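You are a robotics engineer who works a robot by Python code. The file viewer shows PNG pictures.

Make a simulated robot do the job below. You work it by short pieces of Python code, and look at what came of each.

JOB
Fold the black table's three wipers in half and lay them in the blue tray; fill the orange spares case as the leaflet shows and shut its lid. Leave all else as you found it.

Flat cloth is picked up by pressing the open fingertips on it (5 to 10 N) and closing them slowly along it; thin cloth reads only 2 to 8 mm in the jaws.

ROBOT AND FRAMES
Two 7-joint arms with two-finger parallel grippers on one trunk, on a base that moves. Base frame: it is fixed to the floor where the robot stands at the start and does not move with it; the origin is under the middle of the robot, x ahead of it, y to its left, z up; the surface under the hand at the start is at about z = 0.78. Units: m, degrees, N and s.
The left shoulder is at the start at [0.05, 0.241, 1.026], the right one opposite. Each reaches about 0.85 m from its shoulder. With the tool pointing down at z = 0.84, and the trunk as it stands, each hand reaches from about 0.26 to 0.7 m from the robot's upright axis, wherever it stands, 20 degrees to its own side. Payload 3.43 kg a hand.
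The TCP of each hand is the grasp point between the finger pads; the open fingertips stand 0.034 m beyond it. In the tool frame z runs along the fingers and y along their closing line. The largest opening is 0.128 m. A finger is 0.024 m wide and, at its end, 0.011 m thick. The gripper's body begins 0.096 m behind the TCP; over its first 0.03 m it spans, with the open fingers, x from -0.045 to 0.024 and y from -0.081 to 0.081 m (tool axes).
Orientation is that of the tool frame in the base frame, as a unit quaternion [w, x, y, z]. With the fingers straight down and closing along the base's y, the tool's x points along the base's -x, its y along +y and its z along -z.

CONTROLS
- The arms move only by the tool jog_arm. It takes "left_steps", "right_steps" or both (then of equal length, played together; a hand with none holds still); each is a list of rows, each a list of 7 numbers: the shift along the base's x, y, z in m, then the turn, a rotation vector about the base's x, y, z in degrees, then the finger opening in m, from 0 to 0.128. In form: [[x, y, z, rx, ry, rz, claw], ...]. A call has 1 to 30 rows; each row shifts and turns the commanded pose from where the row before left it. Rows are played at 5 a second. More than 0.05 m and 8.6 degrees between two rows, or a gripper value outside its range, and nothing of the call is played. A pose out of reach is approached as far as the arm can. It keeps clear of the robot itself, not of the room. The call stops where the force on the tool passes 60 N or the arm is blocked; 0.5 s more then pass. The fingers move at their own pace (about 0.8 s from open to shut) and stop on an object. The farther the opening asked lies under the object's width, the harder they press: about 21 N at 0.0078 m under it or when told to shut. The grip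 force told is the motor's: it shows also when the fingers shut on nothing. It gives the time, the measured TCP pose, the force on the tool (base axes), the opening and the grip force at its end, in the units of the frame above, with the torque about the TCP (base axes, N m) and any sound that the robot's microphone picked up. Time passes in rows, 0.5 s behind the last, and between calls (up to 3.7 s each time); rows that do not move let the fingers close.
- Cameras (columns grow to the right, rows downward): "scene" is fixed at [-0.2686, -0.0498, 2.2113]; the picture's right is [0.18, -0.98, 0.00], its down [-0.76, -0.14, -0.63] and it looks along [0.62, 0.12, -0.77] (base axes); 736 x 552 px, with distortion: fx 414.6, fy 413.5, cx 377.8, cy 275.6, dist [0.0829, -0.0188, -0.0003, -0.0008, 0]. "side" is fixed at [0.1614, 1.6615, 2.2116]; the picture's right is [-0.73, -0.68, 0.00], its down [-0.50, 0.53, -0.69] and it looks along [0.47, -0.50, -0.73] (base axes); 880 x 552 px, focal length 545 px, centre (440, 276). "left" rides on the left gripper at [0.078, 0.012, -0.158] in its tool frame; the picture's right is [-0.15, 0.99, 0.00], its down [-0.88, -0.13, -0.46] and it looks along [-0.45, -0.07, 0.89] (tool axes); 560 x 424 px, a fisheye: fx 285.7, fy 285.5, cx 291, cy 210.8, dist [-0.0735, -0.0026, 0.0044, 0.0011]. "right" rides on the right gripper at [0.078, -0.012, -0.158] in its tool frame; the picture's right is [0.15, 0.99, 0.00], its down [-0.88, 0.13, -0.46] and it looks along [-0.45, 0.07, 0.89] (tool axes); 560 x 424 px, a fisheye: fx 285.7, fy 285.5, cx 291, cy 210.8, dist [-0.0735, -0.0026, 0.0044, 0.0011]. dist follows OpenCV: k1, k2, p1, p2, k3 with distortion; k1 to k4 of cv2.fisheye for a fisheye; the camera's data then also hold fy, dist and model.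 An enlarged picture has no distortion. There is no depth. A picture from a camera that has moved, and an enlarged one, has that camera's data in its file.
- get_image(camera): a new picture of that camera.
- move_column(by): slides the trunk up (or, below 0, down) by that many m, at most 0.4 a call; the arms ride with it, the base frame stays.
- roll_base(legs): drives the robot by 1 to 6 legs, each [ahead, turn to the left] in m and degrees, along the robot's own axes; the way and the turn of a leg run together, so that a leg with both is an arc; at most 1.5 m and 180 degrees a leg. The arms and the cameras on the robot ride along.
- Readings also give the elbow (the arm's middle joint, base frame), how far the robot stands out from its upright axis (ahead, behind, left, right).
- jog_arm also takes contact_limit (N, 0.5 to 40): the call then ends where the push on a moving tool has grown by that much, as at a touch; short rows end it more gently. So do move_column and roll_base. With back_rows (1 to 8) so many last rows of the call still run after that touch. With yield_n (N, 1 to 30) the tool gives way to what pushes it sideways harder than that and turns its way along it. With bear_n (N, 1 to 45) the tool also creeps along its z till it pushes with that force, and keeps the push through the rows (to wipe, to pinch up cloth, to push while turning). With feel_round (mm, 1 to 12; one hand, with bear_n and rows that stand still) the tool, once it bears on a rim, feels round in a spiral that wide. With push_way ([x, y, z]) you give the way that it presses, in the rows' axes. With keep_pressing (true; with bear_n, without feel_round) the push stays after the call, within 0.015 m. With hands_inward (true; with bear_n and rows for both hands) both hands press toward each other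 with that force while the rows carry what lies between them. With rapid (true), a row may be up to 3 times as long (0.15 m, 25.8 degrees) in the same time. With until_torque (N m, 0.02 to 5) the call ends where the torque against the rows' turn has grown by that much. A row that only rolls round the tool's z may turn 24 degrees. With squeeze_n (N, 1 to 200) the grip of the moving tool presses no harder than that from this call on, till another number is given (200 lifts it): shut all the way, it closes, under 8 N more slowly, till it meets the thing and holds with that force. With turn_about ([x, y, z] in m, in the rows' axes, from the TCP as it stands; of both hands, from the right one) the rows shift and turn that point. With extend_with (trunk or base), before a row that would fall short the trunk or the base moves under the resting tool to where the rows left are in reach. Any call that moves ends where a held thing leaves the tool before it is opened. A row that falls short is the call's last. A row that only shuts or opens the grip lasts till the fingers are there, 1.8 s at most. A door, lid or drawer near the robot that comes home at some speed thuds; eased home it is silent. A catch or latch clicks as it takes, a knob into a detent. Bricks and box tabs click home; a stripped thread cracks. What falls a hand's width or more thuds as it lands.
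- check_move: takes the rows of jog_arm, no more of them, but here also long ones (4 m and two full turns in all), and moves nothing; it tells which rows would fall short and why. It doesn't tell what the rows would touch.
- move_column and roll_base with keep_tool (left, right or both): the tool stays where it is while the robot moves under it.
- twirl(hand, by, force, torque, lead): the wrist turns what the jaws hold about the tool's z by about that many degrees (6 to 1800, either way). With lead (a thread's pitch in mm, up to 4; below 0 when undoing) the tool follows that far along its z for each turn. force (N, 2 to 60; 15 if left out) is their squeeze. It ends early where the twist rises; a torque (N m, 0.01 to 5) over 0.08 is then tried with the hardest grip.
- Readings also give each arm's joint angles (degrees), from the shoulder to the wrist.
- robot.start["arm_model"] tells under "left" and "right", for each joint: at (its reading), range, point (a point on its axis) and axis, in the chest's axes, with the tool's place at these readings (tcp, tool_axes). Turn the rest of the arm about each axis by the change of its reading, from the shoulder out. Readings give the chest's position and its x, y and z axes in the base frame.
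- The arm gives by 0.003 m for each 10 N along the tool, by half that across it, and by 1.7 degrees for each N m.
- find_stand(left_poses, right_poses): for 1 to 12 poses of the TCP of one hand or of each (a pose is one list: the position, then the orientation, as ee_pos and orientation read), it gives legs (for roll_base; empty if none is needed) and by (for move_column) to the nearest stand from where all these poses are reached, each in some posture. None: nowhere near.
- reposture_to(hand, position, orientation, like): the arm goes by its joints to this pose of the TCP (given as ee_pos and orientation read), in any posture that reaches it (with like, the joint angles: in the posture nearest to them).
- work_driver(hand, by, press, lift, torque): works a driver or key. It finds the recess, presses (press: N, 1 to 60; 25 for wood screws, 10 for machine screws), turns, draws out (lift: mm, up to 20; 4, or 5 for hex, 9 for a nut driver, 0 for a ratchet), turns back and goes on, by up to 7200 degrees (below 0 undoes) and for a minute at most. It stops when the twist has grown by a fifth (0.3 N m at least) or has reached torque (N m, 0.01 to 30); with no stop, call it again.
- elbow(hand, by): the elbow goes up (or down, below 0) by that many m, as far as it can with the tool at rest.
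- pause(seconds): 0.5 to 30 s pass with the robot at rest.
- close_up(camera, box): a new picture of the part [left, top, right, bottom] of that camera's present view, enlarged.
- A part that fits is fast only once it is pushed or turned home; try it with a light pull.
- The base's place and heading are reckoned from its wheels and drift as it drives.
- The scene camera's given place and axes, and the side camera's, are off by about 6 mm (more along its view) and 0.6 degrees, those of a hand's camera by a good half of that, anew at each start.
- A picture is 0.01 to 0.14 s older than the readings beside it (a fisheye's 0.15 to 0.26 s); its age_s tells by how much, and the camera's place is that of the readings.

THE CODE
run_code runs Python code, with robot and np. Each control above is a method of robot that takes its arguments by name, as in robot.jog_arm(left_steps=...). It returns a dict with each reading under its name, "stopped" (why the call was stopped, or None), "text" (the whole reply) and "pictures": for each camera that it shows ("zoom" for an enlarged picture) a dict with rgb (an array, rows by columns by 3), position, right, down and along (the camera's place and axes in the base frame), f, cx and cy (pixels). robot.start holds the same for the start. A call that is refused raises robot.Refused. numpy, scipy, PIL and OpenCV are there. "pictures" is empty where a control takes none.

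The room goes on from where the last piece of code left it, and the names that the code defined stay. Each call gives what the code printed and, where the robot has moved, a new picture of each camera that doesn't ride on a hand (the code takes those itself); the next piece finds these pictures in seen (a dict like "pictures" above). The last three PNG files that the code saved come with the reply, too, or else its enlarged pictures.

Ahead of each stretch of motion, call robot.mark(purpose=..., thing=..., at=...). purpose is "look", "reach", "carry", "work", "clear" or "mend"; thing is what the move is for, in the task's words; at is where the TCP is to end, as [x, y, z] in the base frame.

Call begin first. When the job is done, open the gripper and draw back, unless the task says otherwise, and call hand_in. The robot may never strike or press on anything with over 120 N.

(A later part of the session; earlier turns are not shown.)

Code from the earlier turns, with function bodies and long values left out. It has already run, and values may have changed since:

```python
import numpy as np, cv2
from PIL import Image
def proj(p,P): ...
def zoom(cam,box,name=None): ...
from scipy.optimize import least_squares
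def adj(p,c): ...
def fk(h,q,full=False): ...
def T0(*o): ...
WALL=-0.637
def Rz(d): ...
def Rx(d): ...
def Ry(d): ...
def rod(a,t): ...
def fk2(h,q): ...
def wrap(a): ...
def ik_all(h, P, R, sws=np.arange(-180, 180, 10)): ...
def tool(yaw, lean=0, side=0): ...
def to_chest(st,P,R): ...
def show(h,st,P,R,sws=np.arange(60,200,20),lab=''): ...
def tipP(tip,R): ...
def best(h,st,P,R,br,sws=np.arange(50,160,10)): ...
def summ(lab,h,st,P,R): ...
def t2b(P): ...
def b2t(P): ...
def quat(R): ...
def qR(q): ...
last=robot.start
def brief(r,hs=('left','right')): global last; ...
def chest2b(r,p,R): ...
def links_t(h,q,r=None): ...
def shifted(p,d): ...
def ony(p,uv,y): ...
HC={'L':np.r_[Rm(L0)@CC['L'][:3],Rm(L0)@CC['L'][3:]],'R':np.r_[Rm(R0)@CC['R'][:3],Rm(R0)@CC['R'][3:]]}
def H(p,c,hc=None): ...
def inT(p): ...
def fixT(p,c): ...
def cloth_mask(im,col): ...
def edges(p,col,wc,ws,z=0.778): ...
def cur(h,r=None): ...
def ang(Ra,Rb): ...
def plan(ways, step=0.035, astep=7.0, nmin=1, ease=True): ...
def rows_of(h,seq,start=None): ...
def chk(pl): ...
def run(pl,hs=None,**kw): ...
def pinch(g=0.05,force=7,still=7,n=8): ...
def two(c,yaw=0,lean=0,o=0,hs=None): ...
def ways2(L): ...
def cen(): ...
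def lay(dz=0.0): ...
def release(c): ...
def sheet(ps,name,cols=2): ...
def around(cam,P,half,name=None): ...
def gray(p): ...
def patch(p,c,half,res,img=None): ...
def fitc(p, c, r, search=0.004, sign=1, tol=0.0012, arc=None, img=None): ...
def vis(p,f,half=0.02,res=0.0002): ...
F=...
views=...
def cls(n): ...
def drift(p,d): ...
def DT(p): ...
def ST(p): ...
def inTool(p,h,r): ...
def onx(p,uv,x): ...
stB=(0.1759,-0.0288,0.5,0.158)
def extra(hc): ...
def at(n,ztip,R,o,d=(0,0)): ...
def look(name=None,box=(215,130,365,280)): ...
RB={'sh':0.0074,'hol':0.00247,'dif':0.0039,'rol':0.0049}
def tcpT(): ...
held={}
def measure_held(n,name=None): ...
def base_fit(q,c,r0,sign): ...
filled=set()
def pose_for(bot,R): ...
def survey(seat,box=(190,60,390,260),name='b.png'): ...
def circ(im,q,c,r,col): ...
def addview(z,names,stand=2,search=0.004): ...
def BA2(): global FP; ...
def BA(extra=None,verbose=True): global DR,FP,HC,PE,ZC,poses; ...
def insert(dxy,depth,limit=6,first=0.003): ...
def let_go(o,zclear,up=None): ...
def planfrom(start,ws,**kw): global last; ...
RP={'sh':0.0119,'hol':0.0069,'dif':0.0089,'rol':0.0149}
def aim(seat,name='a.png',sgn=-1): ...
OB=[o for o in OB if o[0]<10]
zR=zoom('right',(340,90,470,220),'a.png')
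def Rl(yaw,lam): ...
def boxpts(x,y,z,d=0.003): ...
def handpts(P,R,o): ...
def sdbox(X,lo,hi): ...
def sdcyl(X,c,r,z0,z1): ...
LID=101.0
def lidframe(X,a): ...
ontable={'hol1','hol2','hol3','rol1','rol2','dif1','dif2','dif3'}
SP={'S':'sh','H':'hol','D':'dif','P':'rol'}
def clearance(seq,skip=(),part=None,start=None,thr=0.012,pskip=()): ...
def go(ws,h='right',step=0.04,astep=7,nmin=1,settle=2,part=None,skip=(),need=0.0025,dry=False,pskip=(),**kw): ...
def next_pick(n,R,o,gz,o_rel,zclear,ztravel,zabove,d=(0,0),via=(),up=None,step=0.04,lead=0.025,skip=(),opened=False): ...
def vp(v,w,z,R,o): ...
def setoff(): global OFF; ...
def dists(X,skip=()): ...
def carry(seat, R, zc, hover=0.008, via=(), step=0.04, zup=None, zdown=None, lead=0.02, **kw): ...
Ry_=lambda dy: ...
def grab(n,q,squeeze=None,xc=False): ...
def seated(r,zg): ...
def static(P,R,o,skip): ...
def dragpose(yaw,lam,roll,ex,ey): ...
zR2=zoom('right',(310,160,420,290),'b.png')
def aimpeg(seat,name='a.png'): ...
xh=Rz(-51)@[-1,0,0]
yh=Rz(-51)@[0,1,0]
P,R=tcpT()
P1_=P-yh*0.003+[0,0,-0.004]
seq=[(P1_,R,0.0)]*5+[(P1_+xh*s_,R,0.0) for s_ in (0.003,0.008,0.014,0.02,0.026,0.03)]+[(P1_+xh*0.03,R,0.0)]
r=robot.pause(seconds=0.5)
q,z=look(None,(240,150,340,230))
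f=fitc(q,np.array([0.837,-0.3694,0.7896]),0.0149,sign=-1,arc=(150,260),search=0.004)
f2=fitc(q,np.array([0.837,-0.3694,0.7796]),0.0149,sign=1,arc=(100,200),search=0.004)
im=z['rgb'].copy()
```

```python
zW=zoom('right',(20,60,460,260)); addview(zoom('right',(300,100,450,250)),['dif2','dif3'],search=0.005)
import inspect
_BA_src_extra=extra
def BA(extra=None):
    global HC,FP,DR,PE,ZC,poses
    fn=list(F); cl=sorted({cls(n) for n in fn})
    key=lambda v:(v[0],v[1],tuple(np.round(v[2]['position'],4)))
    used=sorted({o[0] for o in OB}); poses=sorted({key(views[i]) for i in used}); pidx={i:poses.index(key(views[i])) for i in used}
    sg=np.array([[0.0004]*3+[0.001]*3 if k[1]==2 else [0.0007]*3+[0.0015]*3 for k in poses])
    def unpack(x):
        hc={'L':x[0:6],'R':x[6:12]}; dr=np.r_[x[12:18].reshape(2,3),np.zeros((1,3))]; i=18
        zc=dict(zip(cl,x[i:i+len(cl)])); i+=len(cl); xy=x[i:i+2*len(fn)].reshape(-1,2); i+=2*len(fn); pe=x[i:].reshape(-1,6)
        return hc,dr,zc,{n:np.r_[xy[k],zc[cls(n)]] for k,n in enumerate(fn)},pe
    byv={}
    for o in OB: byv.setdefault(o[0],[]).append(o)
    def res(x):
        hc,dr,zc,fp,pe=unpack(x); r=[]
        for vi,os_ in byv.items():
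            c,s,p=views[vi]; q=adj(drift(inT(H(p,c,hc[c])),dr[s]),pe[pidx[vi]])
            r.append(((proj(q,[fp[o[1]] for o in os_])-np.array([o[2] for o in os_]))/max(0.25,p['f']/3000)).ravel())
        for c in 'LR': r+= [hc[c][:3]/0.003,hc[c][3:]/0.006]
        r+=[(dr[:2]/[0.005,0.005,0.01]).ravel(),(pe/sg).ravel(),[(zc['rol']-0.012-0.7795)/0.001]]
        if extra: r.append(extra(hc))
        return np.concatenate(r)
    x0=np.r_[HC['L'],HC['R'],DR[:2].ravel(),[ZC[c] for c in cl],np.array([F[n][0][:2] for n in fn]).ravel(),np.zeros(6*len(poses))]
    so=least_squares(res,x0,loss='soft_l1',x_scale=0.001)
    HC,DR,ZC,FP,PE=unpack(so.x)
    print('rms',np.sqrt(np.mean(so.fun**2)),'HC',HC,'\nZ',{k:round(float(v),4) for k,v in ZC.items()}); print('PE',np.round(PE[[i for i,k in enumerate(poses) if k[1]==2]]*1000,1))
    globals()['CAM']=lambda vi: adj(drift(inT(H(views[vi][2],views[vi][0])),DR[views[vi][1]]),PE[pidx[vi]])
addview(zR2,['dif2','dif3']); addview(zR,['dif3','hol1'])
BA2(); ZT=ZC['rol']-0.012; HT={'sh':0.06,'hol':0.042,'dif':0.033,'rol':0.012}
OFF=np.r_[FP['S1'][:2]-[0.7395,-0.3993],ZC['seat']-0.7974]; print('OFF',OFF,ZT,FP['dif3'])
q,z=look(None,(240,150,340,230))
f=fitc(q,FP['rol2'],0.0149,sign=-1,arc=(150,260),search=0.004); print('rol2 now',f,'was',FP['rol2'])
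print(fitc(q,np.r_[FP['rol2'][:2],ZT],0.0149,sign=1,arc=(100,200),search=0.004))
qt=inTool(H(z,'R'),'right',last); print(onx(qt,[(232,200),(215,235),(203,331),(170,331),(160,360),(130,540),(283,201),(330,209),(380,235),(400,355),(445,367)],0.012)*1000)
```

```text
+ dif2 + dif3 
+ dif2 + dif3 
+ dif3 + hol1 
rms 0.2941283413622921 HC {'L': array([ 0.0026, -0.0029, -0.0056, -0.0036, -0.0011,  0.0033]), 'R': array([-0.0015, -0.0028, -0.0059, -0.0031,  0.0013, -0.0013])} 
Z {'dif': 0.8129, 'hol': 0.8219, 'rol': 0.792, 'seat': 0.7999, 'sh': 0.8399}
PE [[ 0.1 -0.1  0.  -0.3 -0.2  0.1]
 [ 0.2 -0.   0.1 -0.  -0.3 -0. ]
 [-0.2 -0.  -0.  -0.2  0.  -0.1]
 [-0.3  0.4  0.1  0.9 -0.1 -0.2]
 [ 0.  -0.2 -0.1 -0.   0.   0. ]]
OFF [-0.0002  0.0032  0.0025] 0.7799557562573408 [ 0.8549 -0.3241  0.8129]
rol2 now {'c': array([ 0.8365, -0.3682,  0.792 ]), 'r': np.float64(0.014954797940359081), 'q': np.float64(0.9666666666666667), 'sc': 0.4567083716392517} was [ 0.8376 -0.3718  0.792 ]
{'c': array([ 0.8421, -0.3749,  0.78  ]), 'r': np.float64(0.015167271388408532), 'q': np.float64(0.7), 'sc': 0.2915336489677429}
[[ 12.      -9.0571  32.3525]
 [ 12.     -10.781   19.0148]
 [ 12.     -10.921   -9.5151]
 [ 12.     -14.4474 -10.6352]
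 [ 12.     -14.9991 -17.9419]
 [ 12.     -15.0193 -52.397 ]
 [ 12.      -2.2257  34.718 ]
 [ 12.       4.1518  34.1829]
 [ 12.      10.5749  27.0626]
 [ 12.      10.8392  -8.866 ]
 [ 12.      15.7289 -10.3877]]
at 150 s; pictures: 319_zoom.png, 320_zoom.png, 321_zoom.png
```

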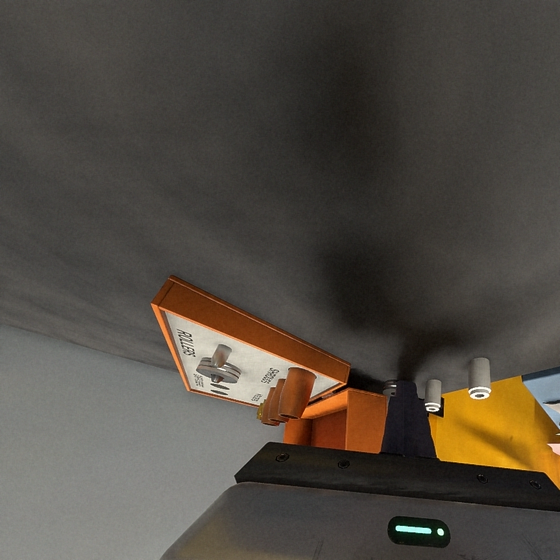

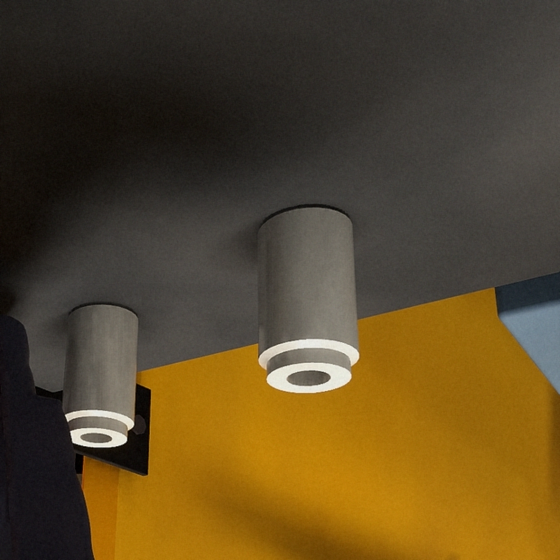

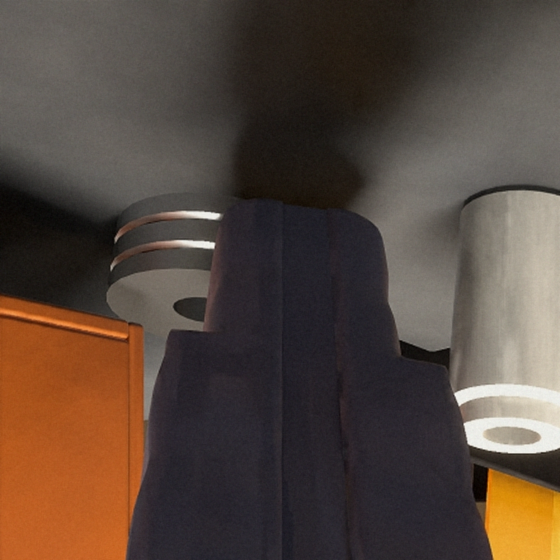

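```python
FP['rol2']=f['c']; c2=FP['rol2']
_f=np.r_[boxpts((-0.012,0.012),(0,0.011),(-0.010,0.034),0.002),boxpts((-0.0125,0.0125),(0,0.0155),(-0.097,-0.010),0.003)]
def dists(X,skip=()):
    Y=X-OFF; L=lidframe(Y,LID); d={}
    d['lid']=np.maximum(sdbox(L,(0.001,-0.611,0.0),(0.126,-0.3735,0.051)),-sdbox(L,(0.004,-0.608,-1),(0.123,-0.3765,0.048)))
    d['latch']=sdbox(L,(0.126,-0.518,0.025),(0.141,-0.463,0.034))
    d['case']=np.maximum(sdbox(Y,(0.649,-0.611,0.77),(0.776,-0.3735,0.8025)),-sdbox(Y,(0.6525,-0.607,0.7974),(0.772,-0.3775,1)))
    d['wall']=Y[:,1]-WALL; d['table']=X[:,2]-ZT; d['post']=sdbox(Y,(0.886,-0.43,0),(1.5,-0.365,2))
    d['tray']=sdbox(X,(0.643,-0.08,0.7),(0.845,0.24,0.818)); d['ledge']=sdbox(X,(0.833,-0.186,0.92),(0.95,0.25,1.24)); d['left hand']=sdbox(X,(0.35,0.105,0.85),(0.67,0.3,1.2))
    for n in ontable: d[n]=sdcyl(X,FP[n],RP[cls(n)],ZT,ZT+HT[cls(n)])
    for n in filled: c=SP[n[0]]; d[n]=sdcyl(X,FP[n],RP[c],ZT,(ZT+0.004 if c!='rol' else ZC['seat'])+HT[c])
    for n in ('P1','P2'): d['peg'+n]=sdcyl(X,FP[n],0.0042,ZT,ZC['seat']+0.018)
    return {k:v.min() for k,v in d.items() if k not in skip}
def hookpose(yaw,lam,roll,ex,ey,ze):
    R=Rl(yaw,lam)@Rx(roll); xh=Rz(yaw)@[-1,0,0]; yh=Rz(yaw)@[0,1,0]
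    C=np.r_[(c2+xh*ex+yh*ey)[:2],ze]; return C-R@[0.012,0,0.034],R,0.0
res_=[]
for yaw in (-50,-56,-62):
    for lam in (40,46,52):
        for roll in (0,5):
            for ey in (0.009,0.011,0.013,0.015):
                ex=-0.0155-0.0045*np.tan(np.radians(lam))
                a=hookpose(yaw,lam,roll,ex,ey,0.7875); b=hookpose(yaw,lam,roll,ex,ey,0.7955); c=hookpose(yaw,lam,roll,ex+0.03,ey,0.7875)
                p_,r_=to_chest(stB,*a[:2]); D=np.linalg.norm(p_-0.236*r_[:,2]-[0.05,-0.2412,0])
                m=[static(*x,('rol2','table')) for x in (a,b,c)]
                res_.append((round(float(min(x[0] for x in m))*1000,1),[(round(float(x[0])*1000,1),x[1]) for x in m],yaw,lam,roll,ey,round(float(D),3)))
for ey in (0.009,0.011,0.013,0.015):
    for x in sorted([x for x in res_ if x[5]==ey and x[6]<0.598],reverse=True)[:4]: print(x)
```

```text
(0.0, [(0.7, 'f-lid'), (0.0, 'f-lid'), (5.6, 'f-lid')], -56, 52, 5, 0.009, 0.582)
(-0.1, [(0.9, 'f-lid'), (-0.1, 'f-lid'), (5.3, 'f-lid')], -50, 52, 5, 0.009, 0.565)
(-0.1, [(0.3, 'f-lid'), (-0.1, 'f-lid'), (5.4, 'f-lid')], -50, 46, 5, 0.009, 0.567)
(-0.2, [(-0.1, 'f-lid'), (-0.2, 'f-lid'), (5.5, 'f-lid')], -50, 40, 5, 0.009, 0.572)
(1.5, [(2.7, 'f-lid'), (1.5, 'f-lid'), (7.3, 'f-lid')], -50, 52, 5, 0.011, 0.566)
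(1.5, [(2.3, 'f-lid'), (1.5, 'f-lid'), (7.4, 'f-lid')], -50, 46, 5, 0.011, 0.568)
(1.4, [(2.6, 'f-lid'), (1.4, 'f-lid'), (6.4, 'f-dif3')], -56, 52, 5, 0.011, 0.583)
(1.3, [(2.2, 'f-lid'), (1.3, 'f-lid'), (6.4, 'f-dif3')], -56, 46, 5, 0.011, 0.584)
(3.4, [(3.9, 'f-dif3'), (3.4, 'f-lid'), (7.2, 'f-dif3')], -50, 52, 5, 0.013, 0.568)
(3.3, [(4.6, 'f-lid'), (3.3, 'f-lid'), (4.4, 'f-dif3')], -56, 52, 5, 0.013, 0.585)
(3.2, [(4.2, 'f-lid'), (3.2, 'f-lid'), (7.2, 'f-dif3')], -50, 46, 5, 0.013, 0.57)
(3.0, [(4.2, 'f-lid'), (3.0, 'f-lid'), (4.4, 'f-dif3')], -56, 46, 5, 0.013, 0.585)
(5.2, [(5.3, 'f-post'), (5.2, 'f-lid'), (5.2, 'f-dif3')], -50, 46, 5, 0.015, 0.571)
(4.7, [(4.8, 'f-post'), (4.7, 'f-lid'), (5.2, 'f-dif3')], -50, 40, 5, 0.015, 0.576)
(2.7, [(2.7, 'f-dif3'), (5.4, 'f-lid'), (5.2, 'f-dif3')], -50, 52, 5, 0.015, 0.569)
(2.5, [(4.7, 'b-ledge'), (4.5, 'f-lid'), (2.5, 'f-dif3')], -56, 40, 5, 0.015, 0.59)
at 150 s; pictures: none, as the robot has not moved
```

```python
YW=-53; xh=Rz(YW)@[-1,0,0]; yh=Rz(YW)@[0,1,0]
HP=lambda ex,ey,ze: hookpose(YW,46,5,ex,ey,ze)
for s_ in (0,0.005,0.01,0.015,0.02,0.03,0.04,0.05,0.06):
    print(s_,[(ey,round(float(static(*HP(-0.0205+s_,ey,0.7875),('rol2','table'))[0])*1000,1)) for ey in (0.0,0.003,0.006,0.009,0.012,0.0135)])
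P,R=tcpT()
ws=[(P+[0,0,0.009]-xh*0.002,R,0.0),HP(0.008,0.0135,0.799),HP(-0.0205,0.0135,0.7965)]
robot.mark(purpose='mend',thing='roller',at=list(map(float,t2b(HP(-0.0205,0.0135,0.7875)[0]))))
r=go(ws,step=0.015,need=0.002)
q,z=look('a.png',(225,110,355,240)); zoom('side',[665,140,745,200],'c.png')
print(fitc(q,c2,0.0049,search=0.003),fitc(q,c2,0.0149,sign=-1,arc=(100,200),search=0.003),c2)
```

```text
0 [(0.0, -1.6), (0.003, -1.3), (0.006, -1.6), (0.009, 0.2), (0.012, 3.2), (0.0135, 4.7)]
0.005 [(0.0, -1.7), (0.003, -1.4), (0.006, -1.3), (0.009, 0.5), (0.012, 3.3), (0.0135, 4.8)]
0.01 [(0.0, -1.5), (0.003, -0.3), (0.006, 2.1), (0.009, 4.5), (0.012, 4.1), (0.0135, 3.7)]
0.015 [(0.0, -1.5), (0.003, -0.2), (0.006, 2.3), (0.009, 5.2), (0.012, 3.9), (0.0135, 3.7)]
0.02 [(0.0, -1.6), (0.003, -0.2), (0.006, 2.4), (0.009, 5.3), (0.012, 4.7), (0.0135, 4.1)]
0.03 [(0.0, -1.5), (0.003, -0.3), (0.006, 2.5), (0.009, 5.5), (0.012, 6.8), (0.0135, 5.3)]
0.04 [(0.0, -1.3), (0.003, 0.1), (0.006, 2.8), (0.009, 5.8), (0.012, 7.5), (0.0135, 6.0)]
0.05 [(0.0, 6.3), (0.003, 8.1), (0.006, 9.9), (0.009, 11.1), (0.012, 8.1), (0.0135, 6.6)]
0.06 [(0.0, 14.3), (0.003, 16.1), (0.006, 15.0), (0.009, 12.0), (0.012, 9.0), (0.0135, 7.5)]
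rows 6 clearance {'finger-lid': 3.5, 'finger-rol2': 5.7, 'finger-dif3': 5.8, 'finger-table': 6.7, 'finger-post': 7.0}
stopped: None | t 151.5 | base [0.163, -0.0719, -14.0] chest z 1.1845 | sound []
  right tcp(t) [ 0.852  -0.3616  0.8279] F [0.9, -1.9, -0.3] open 0.0 grip 16.6 q [76.4, 16.9, -105.8, 46.2, -134.3, 74.3, -77.2] elbow(t) [ 0.518 -0.338  1.108]
{'c': array([ 0.8364, -0.3687,  0.792 ]), 'r': np.float64(0.004929347548837963), 'q': np.float64(1.0), 'sc': 0.5} {'c': array([ 0.8363, -0.3686,  0.792 ]), 'r': np.float64(0.014826497290860313), 'q': np.float64(1.0), 'sc': 0.5} [ 0.8365 -0.3682  0.792 ]
at 152 s; pictures: scene, side, a.png, c.png
```

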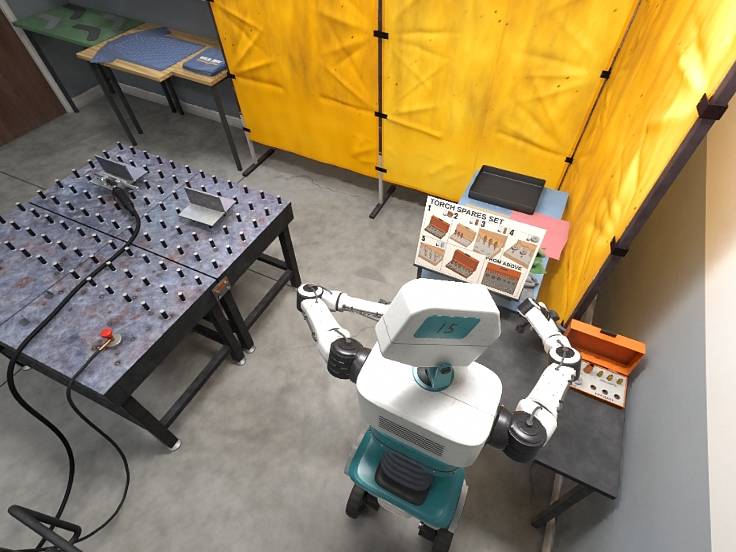

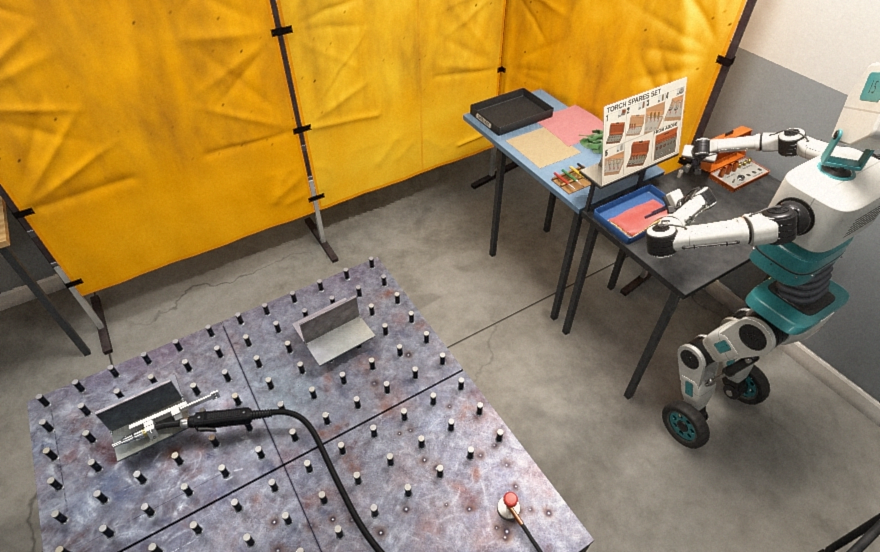

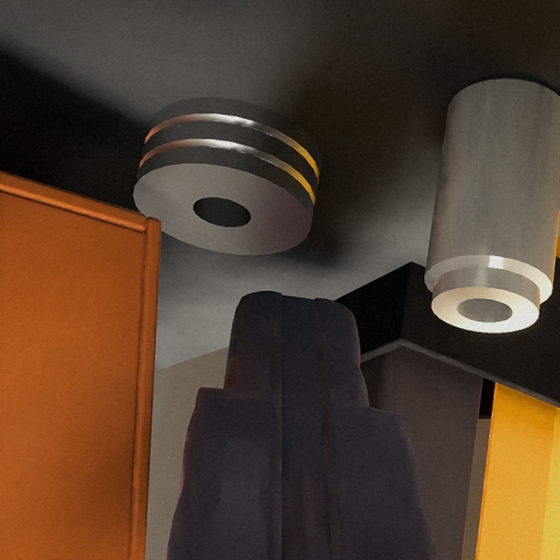

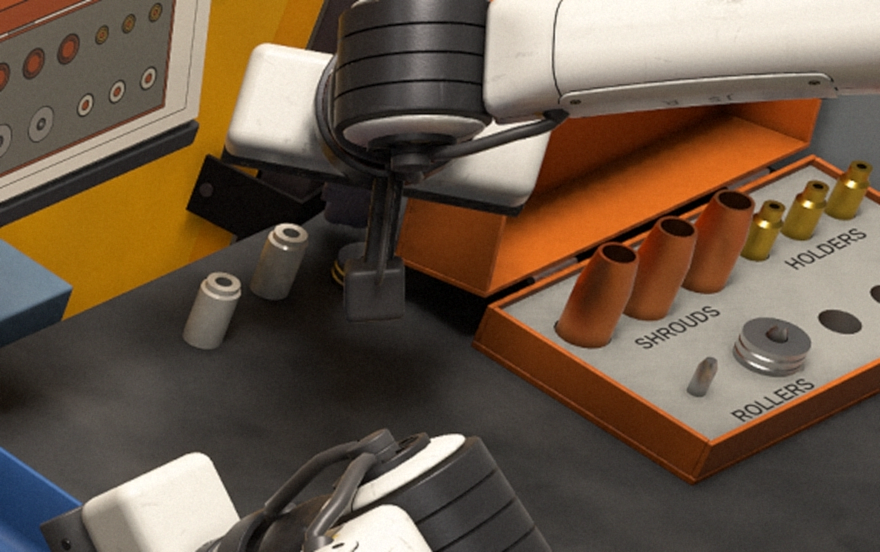

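```python
ze=0.7872; e0=-0.0205
seq=[HP(e0-0.0005,0.012,0.7915),HP(e0-0.0005,0.011,ze),HP(e0+0.004,0.0105,ze),HP(e0+0.009,0.008,ze),HP(e0+0.014,0.0065,ze),HP(e0+0.019,0.0062,ze),HP(e0+0.024,0.006,ze),HP(e0+0.029,0.006,ze),HP(e0+0.035,0.006,ze),HP(e0+0.035,0.006,ze)]
print(clearance(seq,skip=('rol2',),start=cur('right')))
robot.mark(purpose='work',thing='roller',at=list(map(float,t2b(HP(e0+0.1,0.0,ze)[0]))))
r=run({'right':seq},contact_limit=14)
q,z=look('a.png',(225,110,355,240)); zoom('side',[665,140,745,200],'c.png')
cg=c2+xh*0.033; print(fitc(q,cg,0.0149,sign=-1,arc=(100,200),search=0.008),cg)
```

```text
{'finger-lid': 1.5, 'finger-table': 6.6, 'finger-dif3': 6.6, 'finger-post': 7.3}
stopped: None | t 153.9 | base [0.163, -0.0719, -14.0] chest z 1.1845 | sound []
  right tcp(t) [ 0.8258 -0.338   0.8205] F [-0.1, -2.2, 3.7] open 0.0 grip 16.5 q [76.3, 18.1, -106.8, 55.0, -135.6, 79.5, -70.8] elbow(t) [ 0.517 -0.345  1.108]
{'c': array([ 0.8143, -0.3454,  0.792 ]), 'r': np.float64(0.01488297735945566), 'q': np.float64(1.0), 'sc': 0.4109248220920563} [ 0.8166 -0.3418  0.792 ]
at 154 s; pictures: scene, side, a.png, c.png
```

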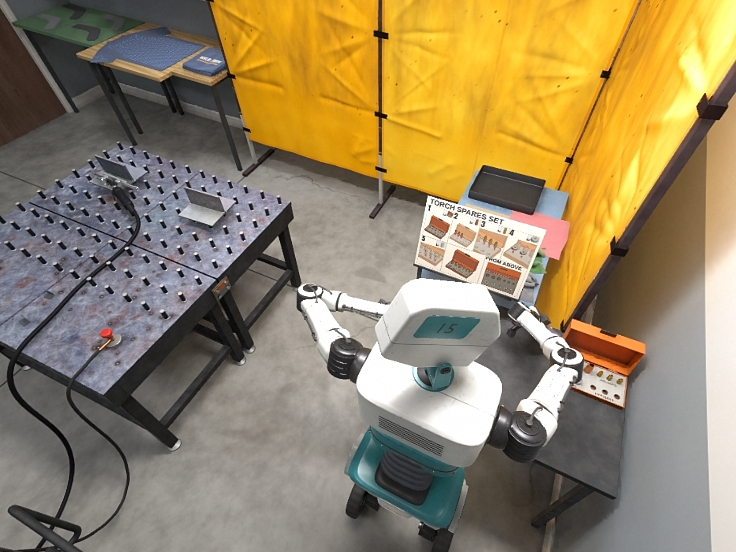

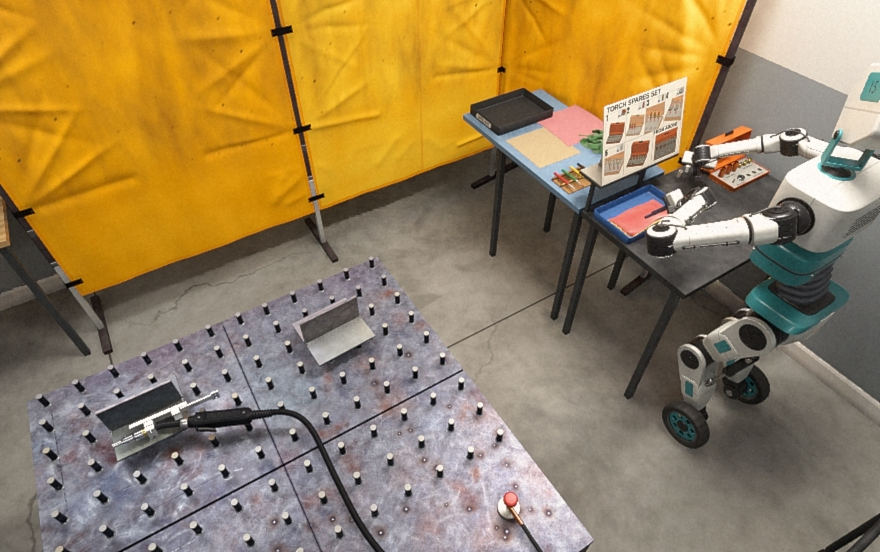

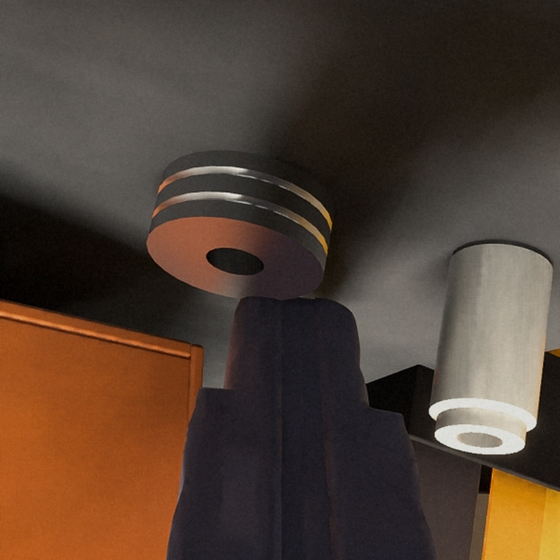

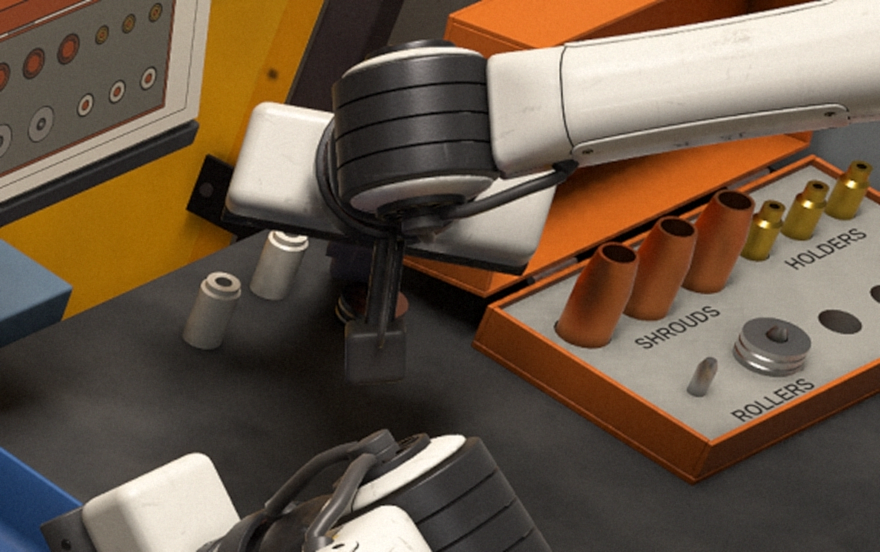

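```python
seq=[HP(e0+s_,ey,ze-0.0005) for s_,ey in ((0.040,0.0052),(0.046,0.003),(0.053,0.0),(0.061,-0.002),(0.069,-0.003),(0.077,-0.0035),(0.083,-0.004),(0.083,-0.004))]
print(clearance(seq,skip=('rol2',),start=cur('right')))
r=run({'right':seq},contact_limit=14)
q,z=look('a.png',(225,110,355,240))
cg=c2+xh*0.08-yh*0.008; f=fitc(q,cg,0.0149,sign=-1,arc=(100,200),search=0.008); print(f,cg); print(fitc(q,f['c'],0.0049,search=0.003))
```

```text
{'finger-lid': 2.1, 'finger-table': 6.1}
stopped: None | t 156.3 | base [0.163, -0.0719, -14.0] chest z 1.1845 | sound []
  right tcp(t) [ 0.7887 -0.3061  0.8203] F [0.6, -2.7, 5.0] open 0.0 grip 16.0 q [76.8, 20.0, -107.5, 67.3, -136.5, 86.2, -63.5] elbow(t) [ 0.514 -0.355  1.11 ]
{'c': array([ 0.7768, -0.3135,  0.792 ]), 'r': np.float64(0.014895749561980138), 'q': np.float64(0.9833333333333333), 'sc': 0.37832605838775635} [ 0.782  -0.3091  0.792 ]
{'c': array([ 0.7768, -0.3135,  0.792 ]), 'r': np.float64(0.004918523795651271), 'q': np.float64(1.0), 'sc': 0.49927660822868347}
at 156 s; pictures: scene, side, a.png
```

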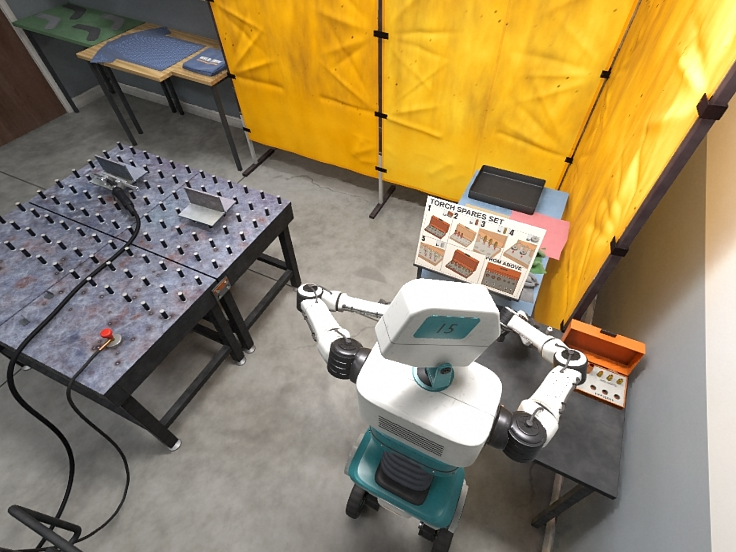

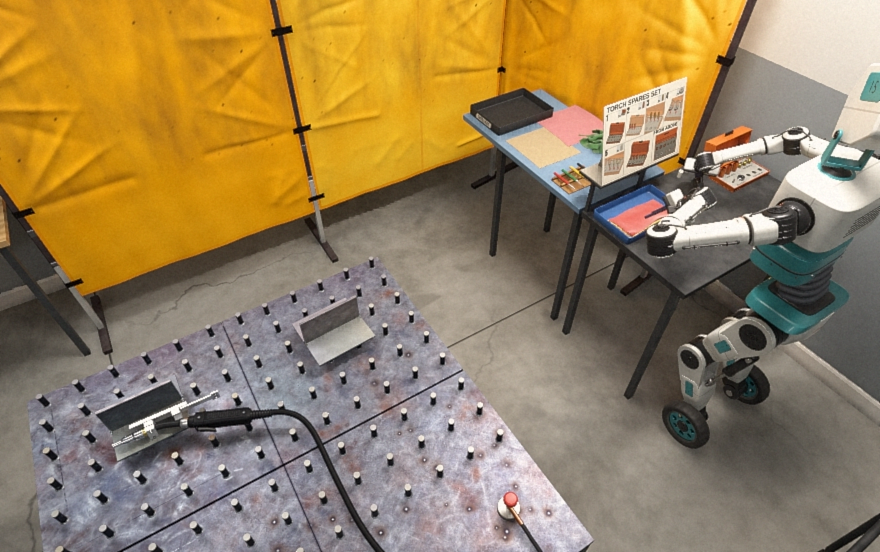

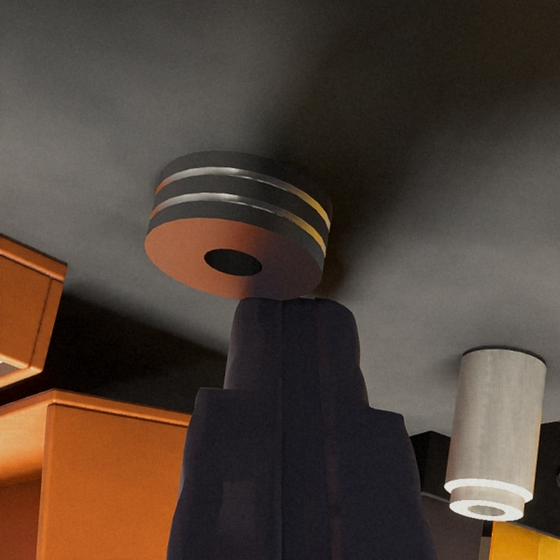

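```python
FP['rol2']=f['c']; c2n=FP['rol2']; P,R=tcpT(); Rr=Rl(-85,0)
ws=[(P+[0,0,0.012]-xh*0.002,R,0.0),vp(c2n[0]+0.008,c2n[1]-0.004,0.818,Rl(-68,24),0.025),at('rol2',0.808,Rr,0.042),at('rol2',ZT+0.004,Rr,0.042)]
robot.mark(purpose='reach',thing='roller',at=list(map(float,t2b(ws[-1][0]))))
pl=plan({'right':ws}); print(clearance(pl['right'][1:]))
r=go(ws,skip=('table',),need=-0.003)
q,z=look('a.png'); print(fitc(q,FP['rol2'],RB['rol']),FP['rol2'])
```

```text
{'finger-table': 4.0, 'finger-rol2': 6.1}
rows 11 clearance {'finger-rol2': -0.4}
stopped: None | t 159.1 | base [0.163, -0.0719, -14.0] chest z 1.1845 | sound []
  right tcp(t) [ 0.7762 -0.3139  0.8156] F [0.6, -1.0, 0.2] open 0.041 grip 0.1 q [73.5, 29.6, -82.9, 50.4, -100.2, 80.0, -73.7] elbow(t) [ 0.494 -0.402  1.107]
{'c': array([ 0.7769, -0.3138,  0.792 ]), 'r': np.float64(0.0049404851232017445), 'q': np.float64(1.0), 'sc': 0.5} [ 0.7768 -0.3135  0.792 ]
at 159 s; pictures: scene, side, a.png
```

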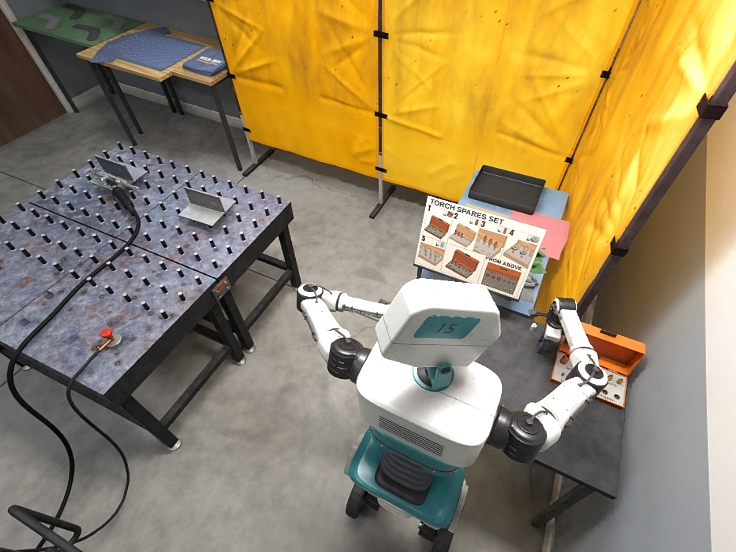

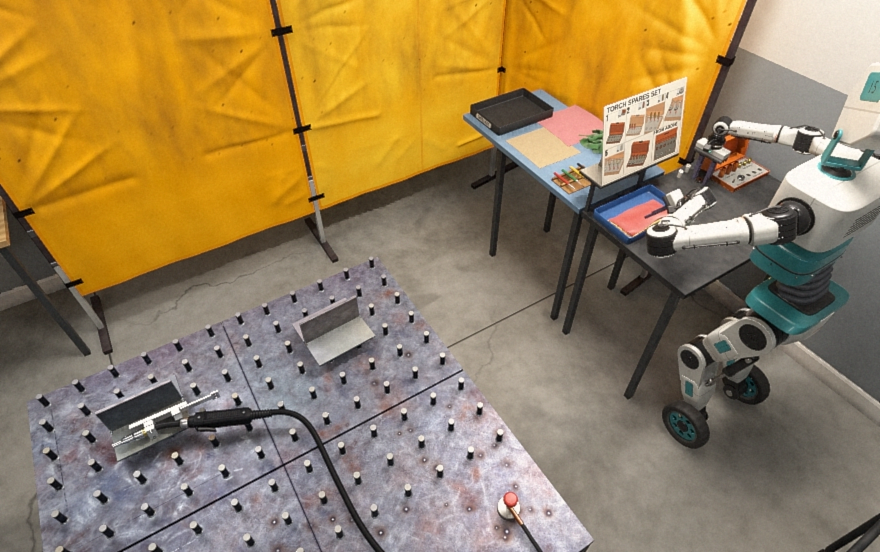

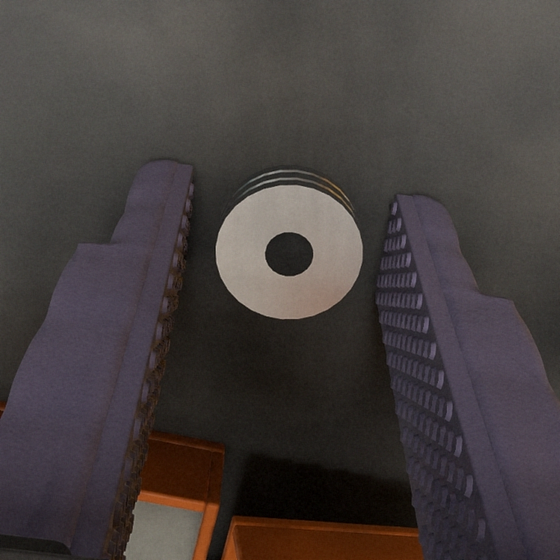

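```python
P,R,o=cur('right'); Pg=P+[0.0004,0,0.0024]
r=run({'right':[(Pg,R,o),(Pg,R,0.0),(Pg,R,0.0),(Pg,R,0.0)]}); zg=r['right_ee_pos'][2]
q,z=measure_held('rol2')
Rg=held['R']; R90=Rz(-5)@Rg
r=carry('P1',R90,0.832,hover=0.022,via=[(0.705,-0.345,0.832,R90)],zup=0.802,zdown=0.826,lead=0.016,skip=('table',))
dxy,b=aimpeg('P1')
```

```text
stopped: None | t 160.4 | base [0.163, -0.0719, -14.0] chest z 1.1845 | sound []
  right tcp(t) [ 0.7766 -0.3134  0.8185] F [2.8, -0.9, -0.7] open 0.029 grip 20.9 q [73.7, 29.7, -82.9, 50.7, -100.2, 80.2, -73.5] elbow(t) [ 0.495 -0.403  1.109]
held top [ 0.7767 -0.3132  0.792 ] q 1.0 in tool [ 0.1741  0.1204 26.5437] [ 0.1403  0.1233 38.5448]
rows 7 clearance {'part-pegP1': 10.4, 'finger-S1': 12.0}
stopped: None | t 162.3 | base [0.163, -0.0719, -14.0] chest z 1.1845 | sound []
  right tcp(t) [ 0.6811 -0.4034  0.8607] F [-1.1, -1.2, 1.8] open 0.029 grip 21.0 q [72.8, 57.2, -80.8, 82.9, -98.2, 83.3, -64.3] elbow(t) [ 0.404 -0.517  1.133]

 peg [ 0.6811 -0.4029  0.7999] bore {'c': array([ 0.6813, -0.403 ,  0.8342]), 'r': np.float64(0.004924808035735005), 'q': np.float64(0.9111111111111111), 'sc': 0.45841148495674133} outer {'c': array([ 0.6813, -0.403 ,  0.8342]), 'r': np.float64(0.014905866863299486), 'q': np.float64(0.7888888888888889), 'sc': 0.39398330450057983} model [ 0.6813 -0.4031  0.8342] axis [-0.0023 -0.0032  1.    ]
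 correction [-0.18  0.07]
at 162 s; pictures: scene, side, a.png
```

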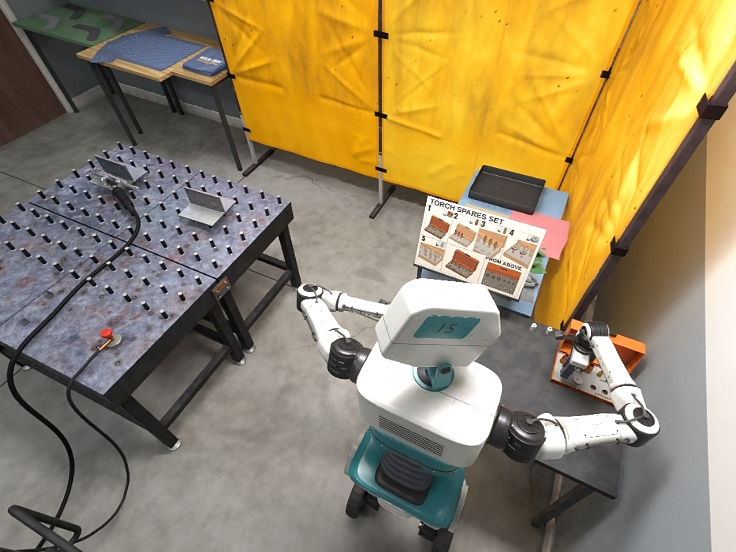

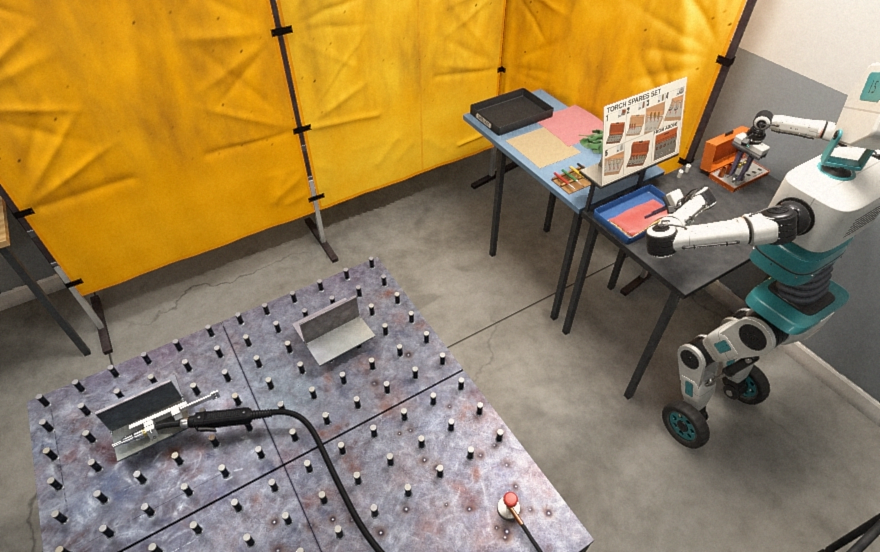

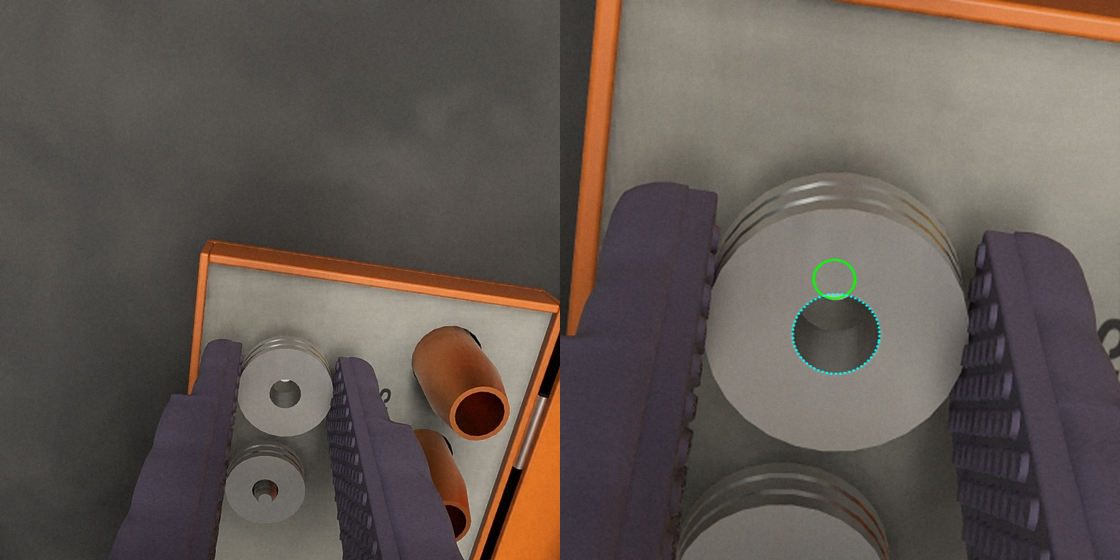

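```python
r=insert((-0.0001,0.0),0.023); seated(r,zg)
q,z=look('a.png',(235,135,345,245)); filled.add('P1')
for n,R in (('dif3',Rl(-40,14)),('dif2',Rl(-45,12)),('dif2',Rl(-30,10)),('dif1',Rl(-85,0))):
    w=at(n,ZT+0.021,R,0.03); print(n,clearance([at(n,0.83,R,0.03),w],thr=0.025)); summ(n,'right',stB,w[0],R)
for n,R in (('D3',Rl(-88,14)),('D2',Rl(-88,10)),('D1',Rl(-88,0))):
    w=at(n,ZT+0.025,R,0.028); print(n,clearance([at(n,0.85,R,0.028),w],thr=0.045)); summ(n,'right',stB,w[0],R)
```

```text
stopped: None | t 164.3 | base [0.163, -0.0719, -14.0] chest z 1.1846 | sound []
  right tcp(t) [ 0.6818 -0.4034  0.8385] F [1.0, -0.7, 3.1] open 0.029 grip 21.1 q [70.7, 56.3, -81.4, 81.3, -99.1, 80.6, -64.8] elbow(t) [ 0.406 -0.514  1.125]
went down 22.2 of 23.0 lateral [ 0.73 -0.02]
TCP above its grasp height, mm 20.0
dif3 {'body-lid': 5.1, 'finger-dif3': 6.1, 'finger-table': 18.1, 'finger-lid': 21.9, 'finger-dif2': 22.6}
dif3 right sw 50 150 best 70 [  85.   19. -111.   38.  -88.   65. -117.] m 36 elbow w min -0.357
dif2 {'body-ledge': -10.8, 'finger-dif2': 6.1, 'finger-table': 18.5}
dif2 right sw 50 150 best 70 [  85.   14. -111.   37.  -87.   68. -108.] m 35 elbow w min -0.326
dif2 {'body-ledge': -1.6, 'finger-dif2': 6.1, 'finger-table': 18.9, 'finger-dif3': 23.4}
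dif2 right sw 50 150 best 80 [  82.   17. -101.   39.  -93.   70. -125.] m 37 elbow w min -0.339
dif1 {'finger-dif1': 6.1, 'body-ledge': 12.6, 'finger-tray': 20.6, 'finger-table': 21.0}
dif1 right sw 50 150 best 90 [ 79.  12. -93.  56. -96.  80. -50.] m 35 elbow w min -0.31
D3 {'finger-case': 2.1, 'finger-table': 22.1, 'finger-H3': 25.9, 'finger-H2': 29.0, 'body-wall': 38.4, 'finger-wall': 39.5}
D3 right sw 50 150 best 80 [  79.   62.  -95.   68. -104.   75.  -81.] m 40 elbow w min -0.532
D2 {'finger-case': 2.9, 'finger-table': 22.9, 'finger-H2': 25.7, 'finger-H1': 27.7, 'finger-H3': 35.2, 'finger-S3': 41.6}
D2 right sw 50 150 best 80 [  80.   61.  -97.   71. -100.   76.  -79.] m 39 elbow w min -0.531
D1 {'finger-case': 4.0, 'finger-S3': 21.0, 'finger-table': 25.0, 'finger-H1': 25.6, 'finger-P2': 28.0, 'finger-pegP2': 38.7, 'finger-H2': 39.1}
D1 right sw 50 150 best 80 [ 81.  62. -97.  70. -89.  74. -83.] m 41 elbow w min -0.531
at 164 s; pictures: scene, side, a.png
```

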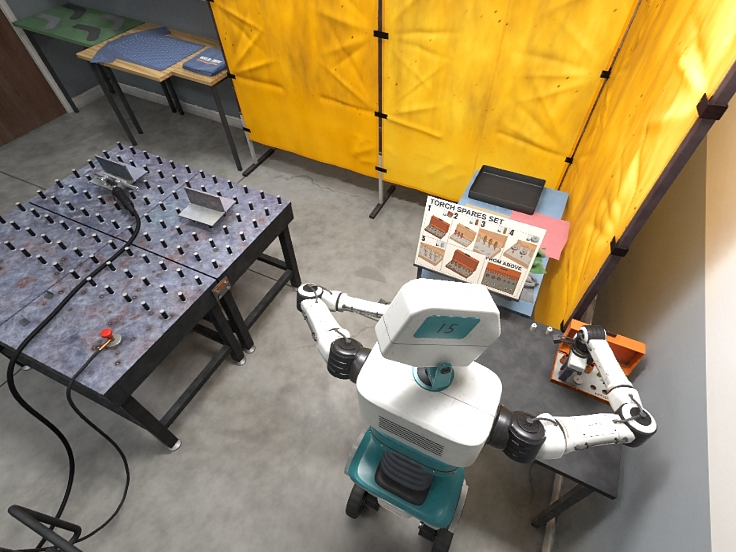

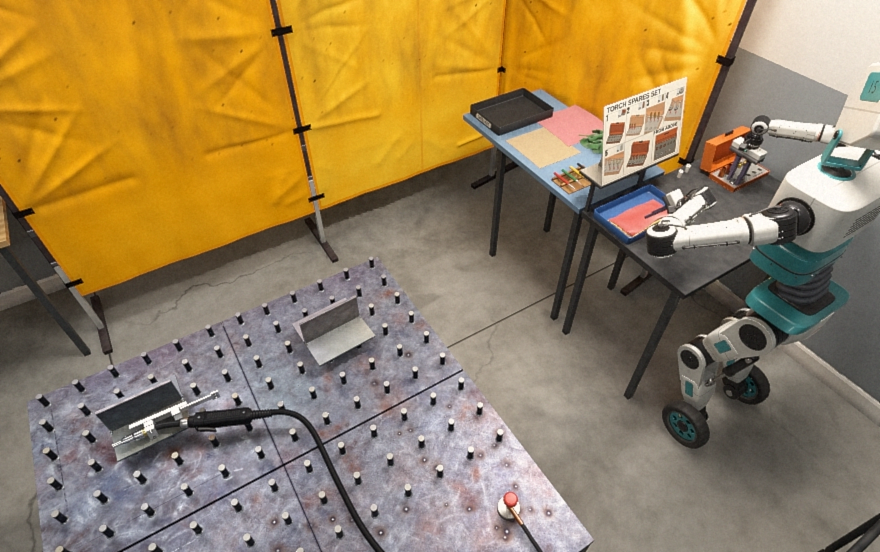

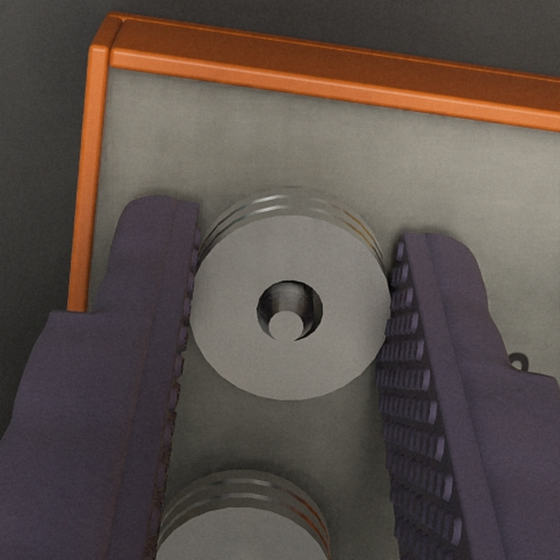

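```python
for yaw in (-25,-15,-5):
    for lam in (14,18):
        R=Rl(yaw,lam); w=at('dif2',ZT+0.021,R,0.03); print(yaw,lam,clearance([at('dif2',0.83,R,0.03),w],thr=0.025,skip=('table','dif3','dif2')))
P,R,_=cur('right')
robot.mark(purpose='clear',thing='roller',at=list(map(float,t2b(P+[0,0,0.03]))))
r=run({'right':[(P+[0.0003,0,0.0012],R,0.0355)]})
Rd3=Rl(-44,14); P,R,o=cur('right')
ws=[(P+[0,0,0.026],R,0.0355),vp(0.695,-0.37,0.84,Rl(-82,2),0.034),vp(0.76,-0.328,0.842,Rl(-63,8),0.032),vp(0.835,-0.318,0.838,Rd3,0.031),at('dif3',0.823,Rd3,0.031),at('dif3',ZT+0.0215,Rd3,0.031)]
pl=plan({'right':ws}); print(clearance(pl['right']))
robot.mark(purpose='reach',thing='diffuser',at=list(map(float,t2b(ws[-1][0]))))
r=go(ws,need=0.0)
q,z=look('a.png'); print(fitc(q,FP['dif3'],RB['dif']),FP['dif3'])
```

```text
-25 14 {'body-ledge': 1.8}
-25 18 {'body-ledge': 1.8}
-15 14 {'body-ledge': 8.5}
-15 18 {'body-ledge': 8.5}
-5 14 {'body-ledge': 12.9}
-5 18 {'body-ledge': 12.9}
stopped: None | t 165.0 | base [0.163, -0.0719, -14.0] chest z 1.1845 | sound []
  right tcp(t) [ 0.6818 -0.4033  0.8385] F [1.0, -0.7, 1.6] open 0.035 grip 0.2 q [70.7, 56.2, -81.4, 81.4, -99.2, 80.7, -64.7] elbow(t) [ 0.406 -0.514  1.125]
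{'finger-dif3': 6.6, 'body-lid': 6.6, 'finger-S1': 7.9}
rows 11 clearance {'finger-case': 1.0, 'finger-P1': 1.9, 'finger-dif3': 6.6, 'body-lid': 6.6, 'finger-S1': 8.2}
stopped: None | t 167.7 | base [0.163, -0.0719, -14.0] chest z 1.1845 | sound []
  right tcp(t) [ 0.8487 -0.3182  0.8344] F [1.5, -1.9, 2.2] open 0.032 grip 0.0 q [77.3, 17.8, -86.5, 33.6, -109.1, 73.2, -116.2] elbow(t) [ 0.52  -0.342  1.119]
{'c': array([ 0.8557, -0.3241,  0.8129]), 'r': np.float64(0.003922366791524793), 'q': np.float64(0.9222222222222223), 'sc': 0.47570300102233887} [ 0.8549 -0.3241  0.8129]
at 168 s; pictures: scene, side, a.png
```

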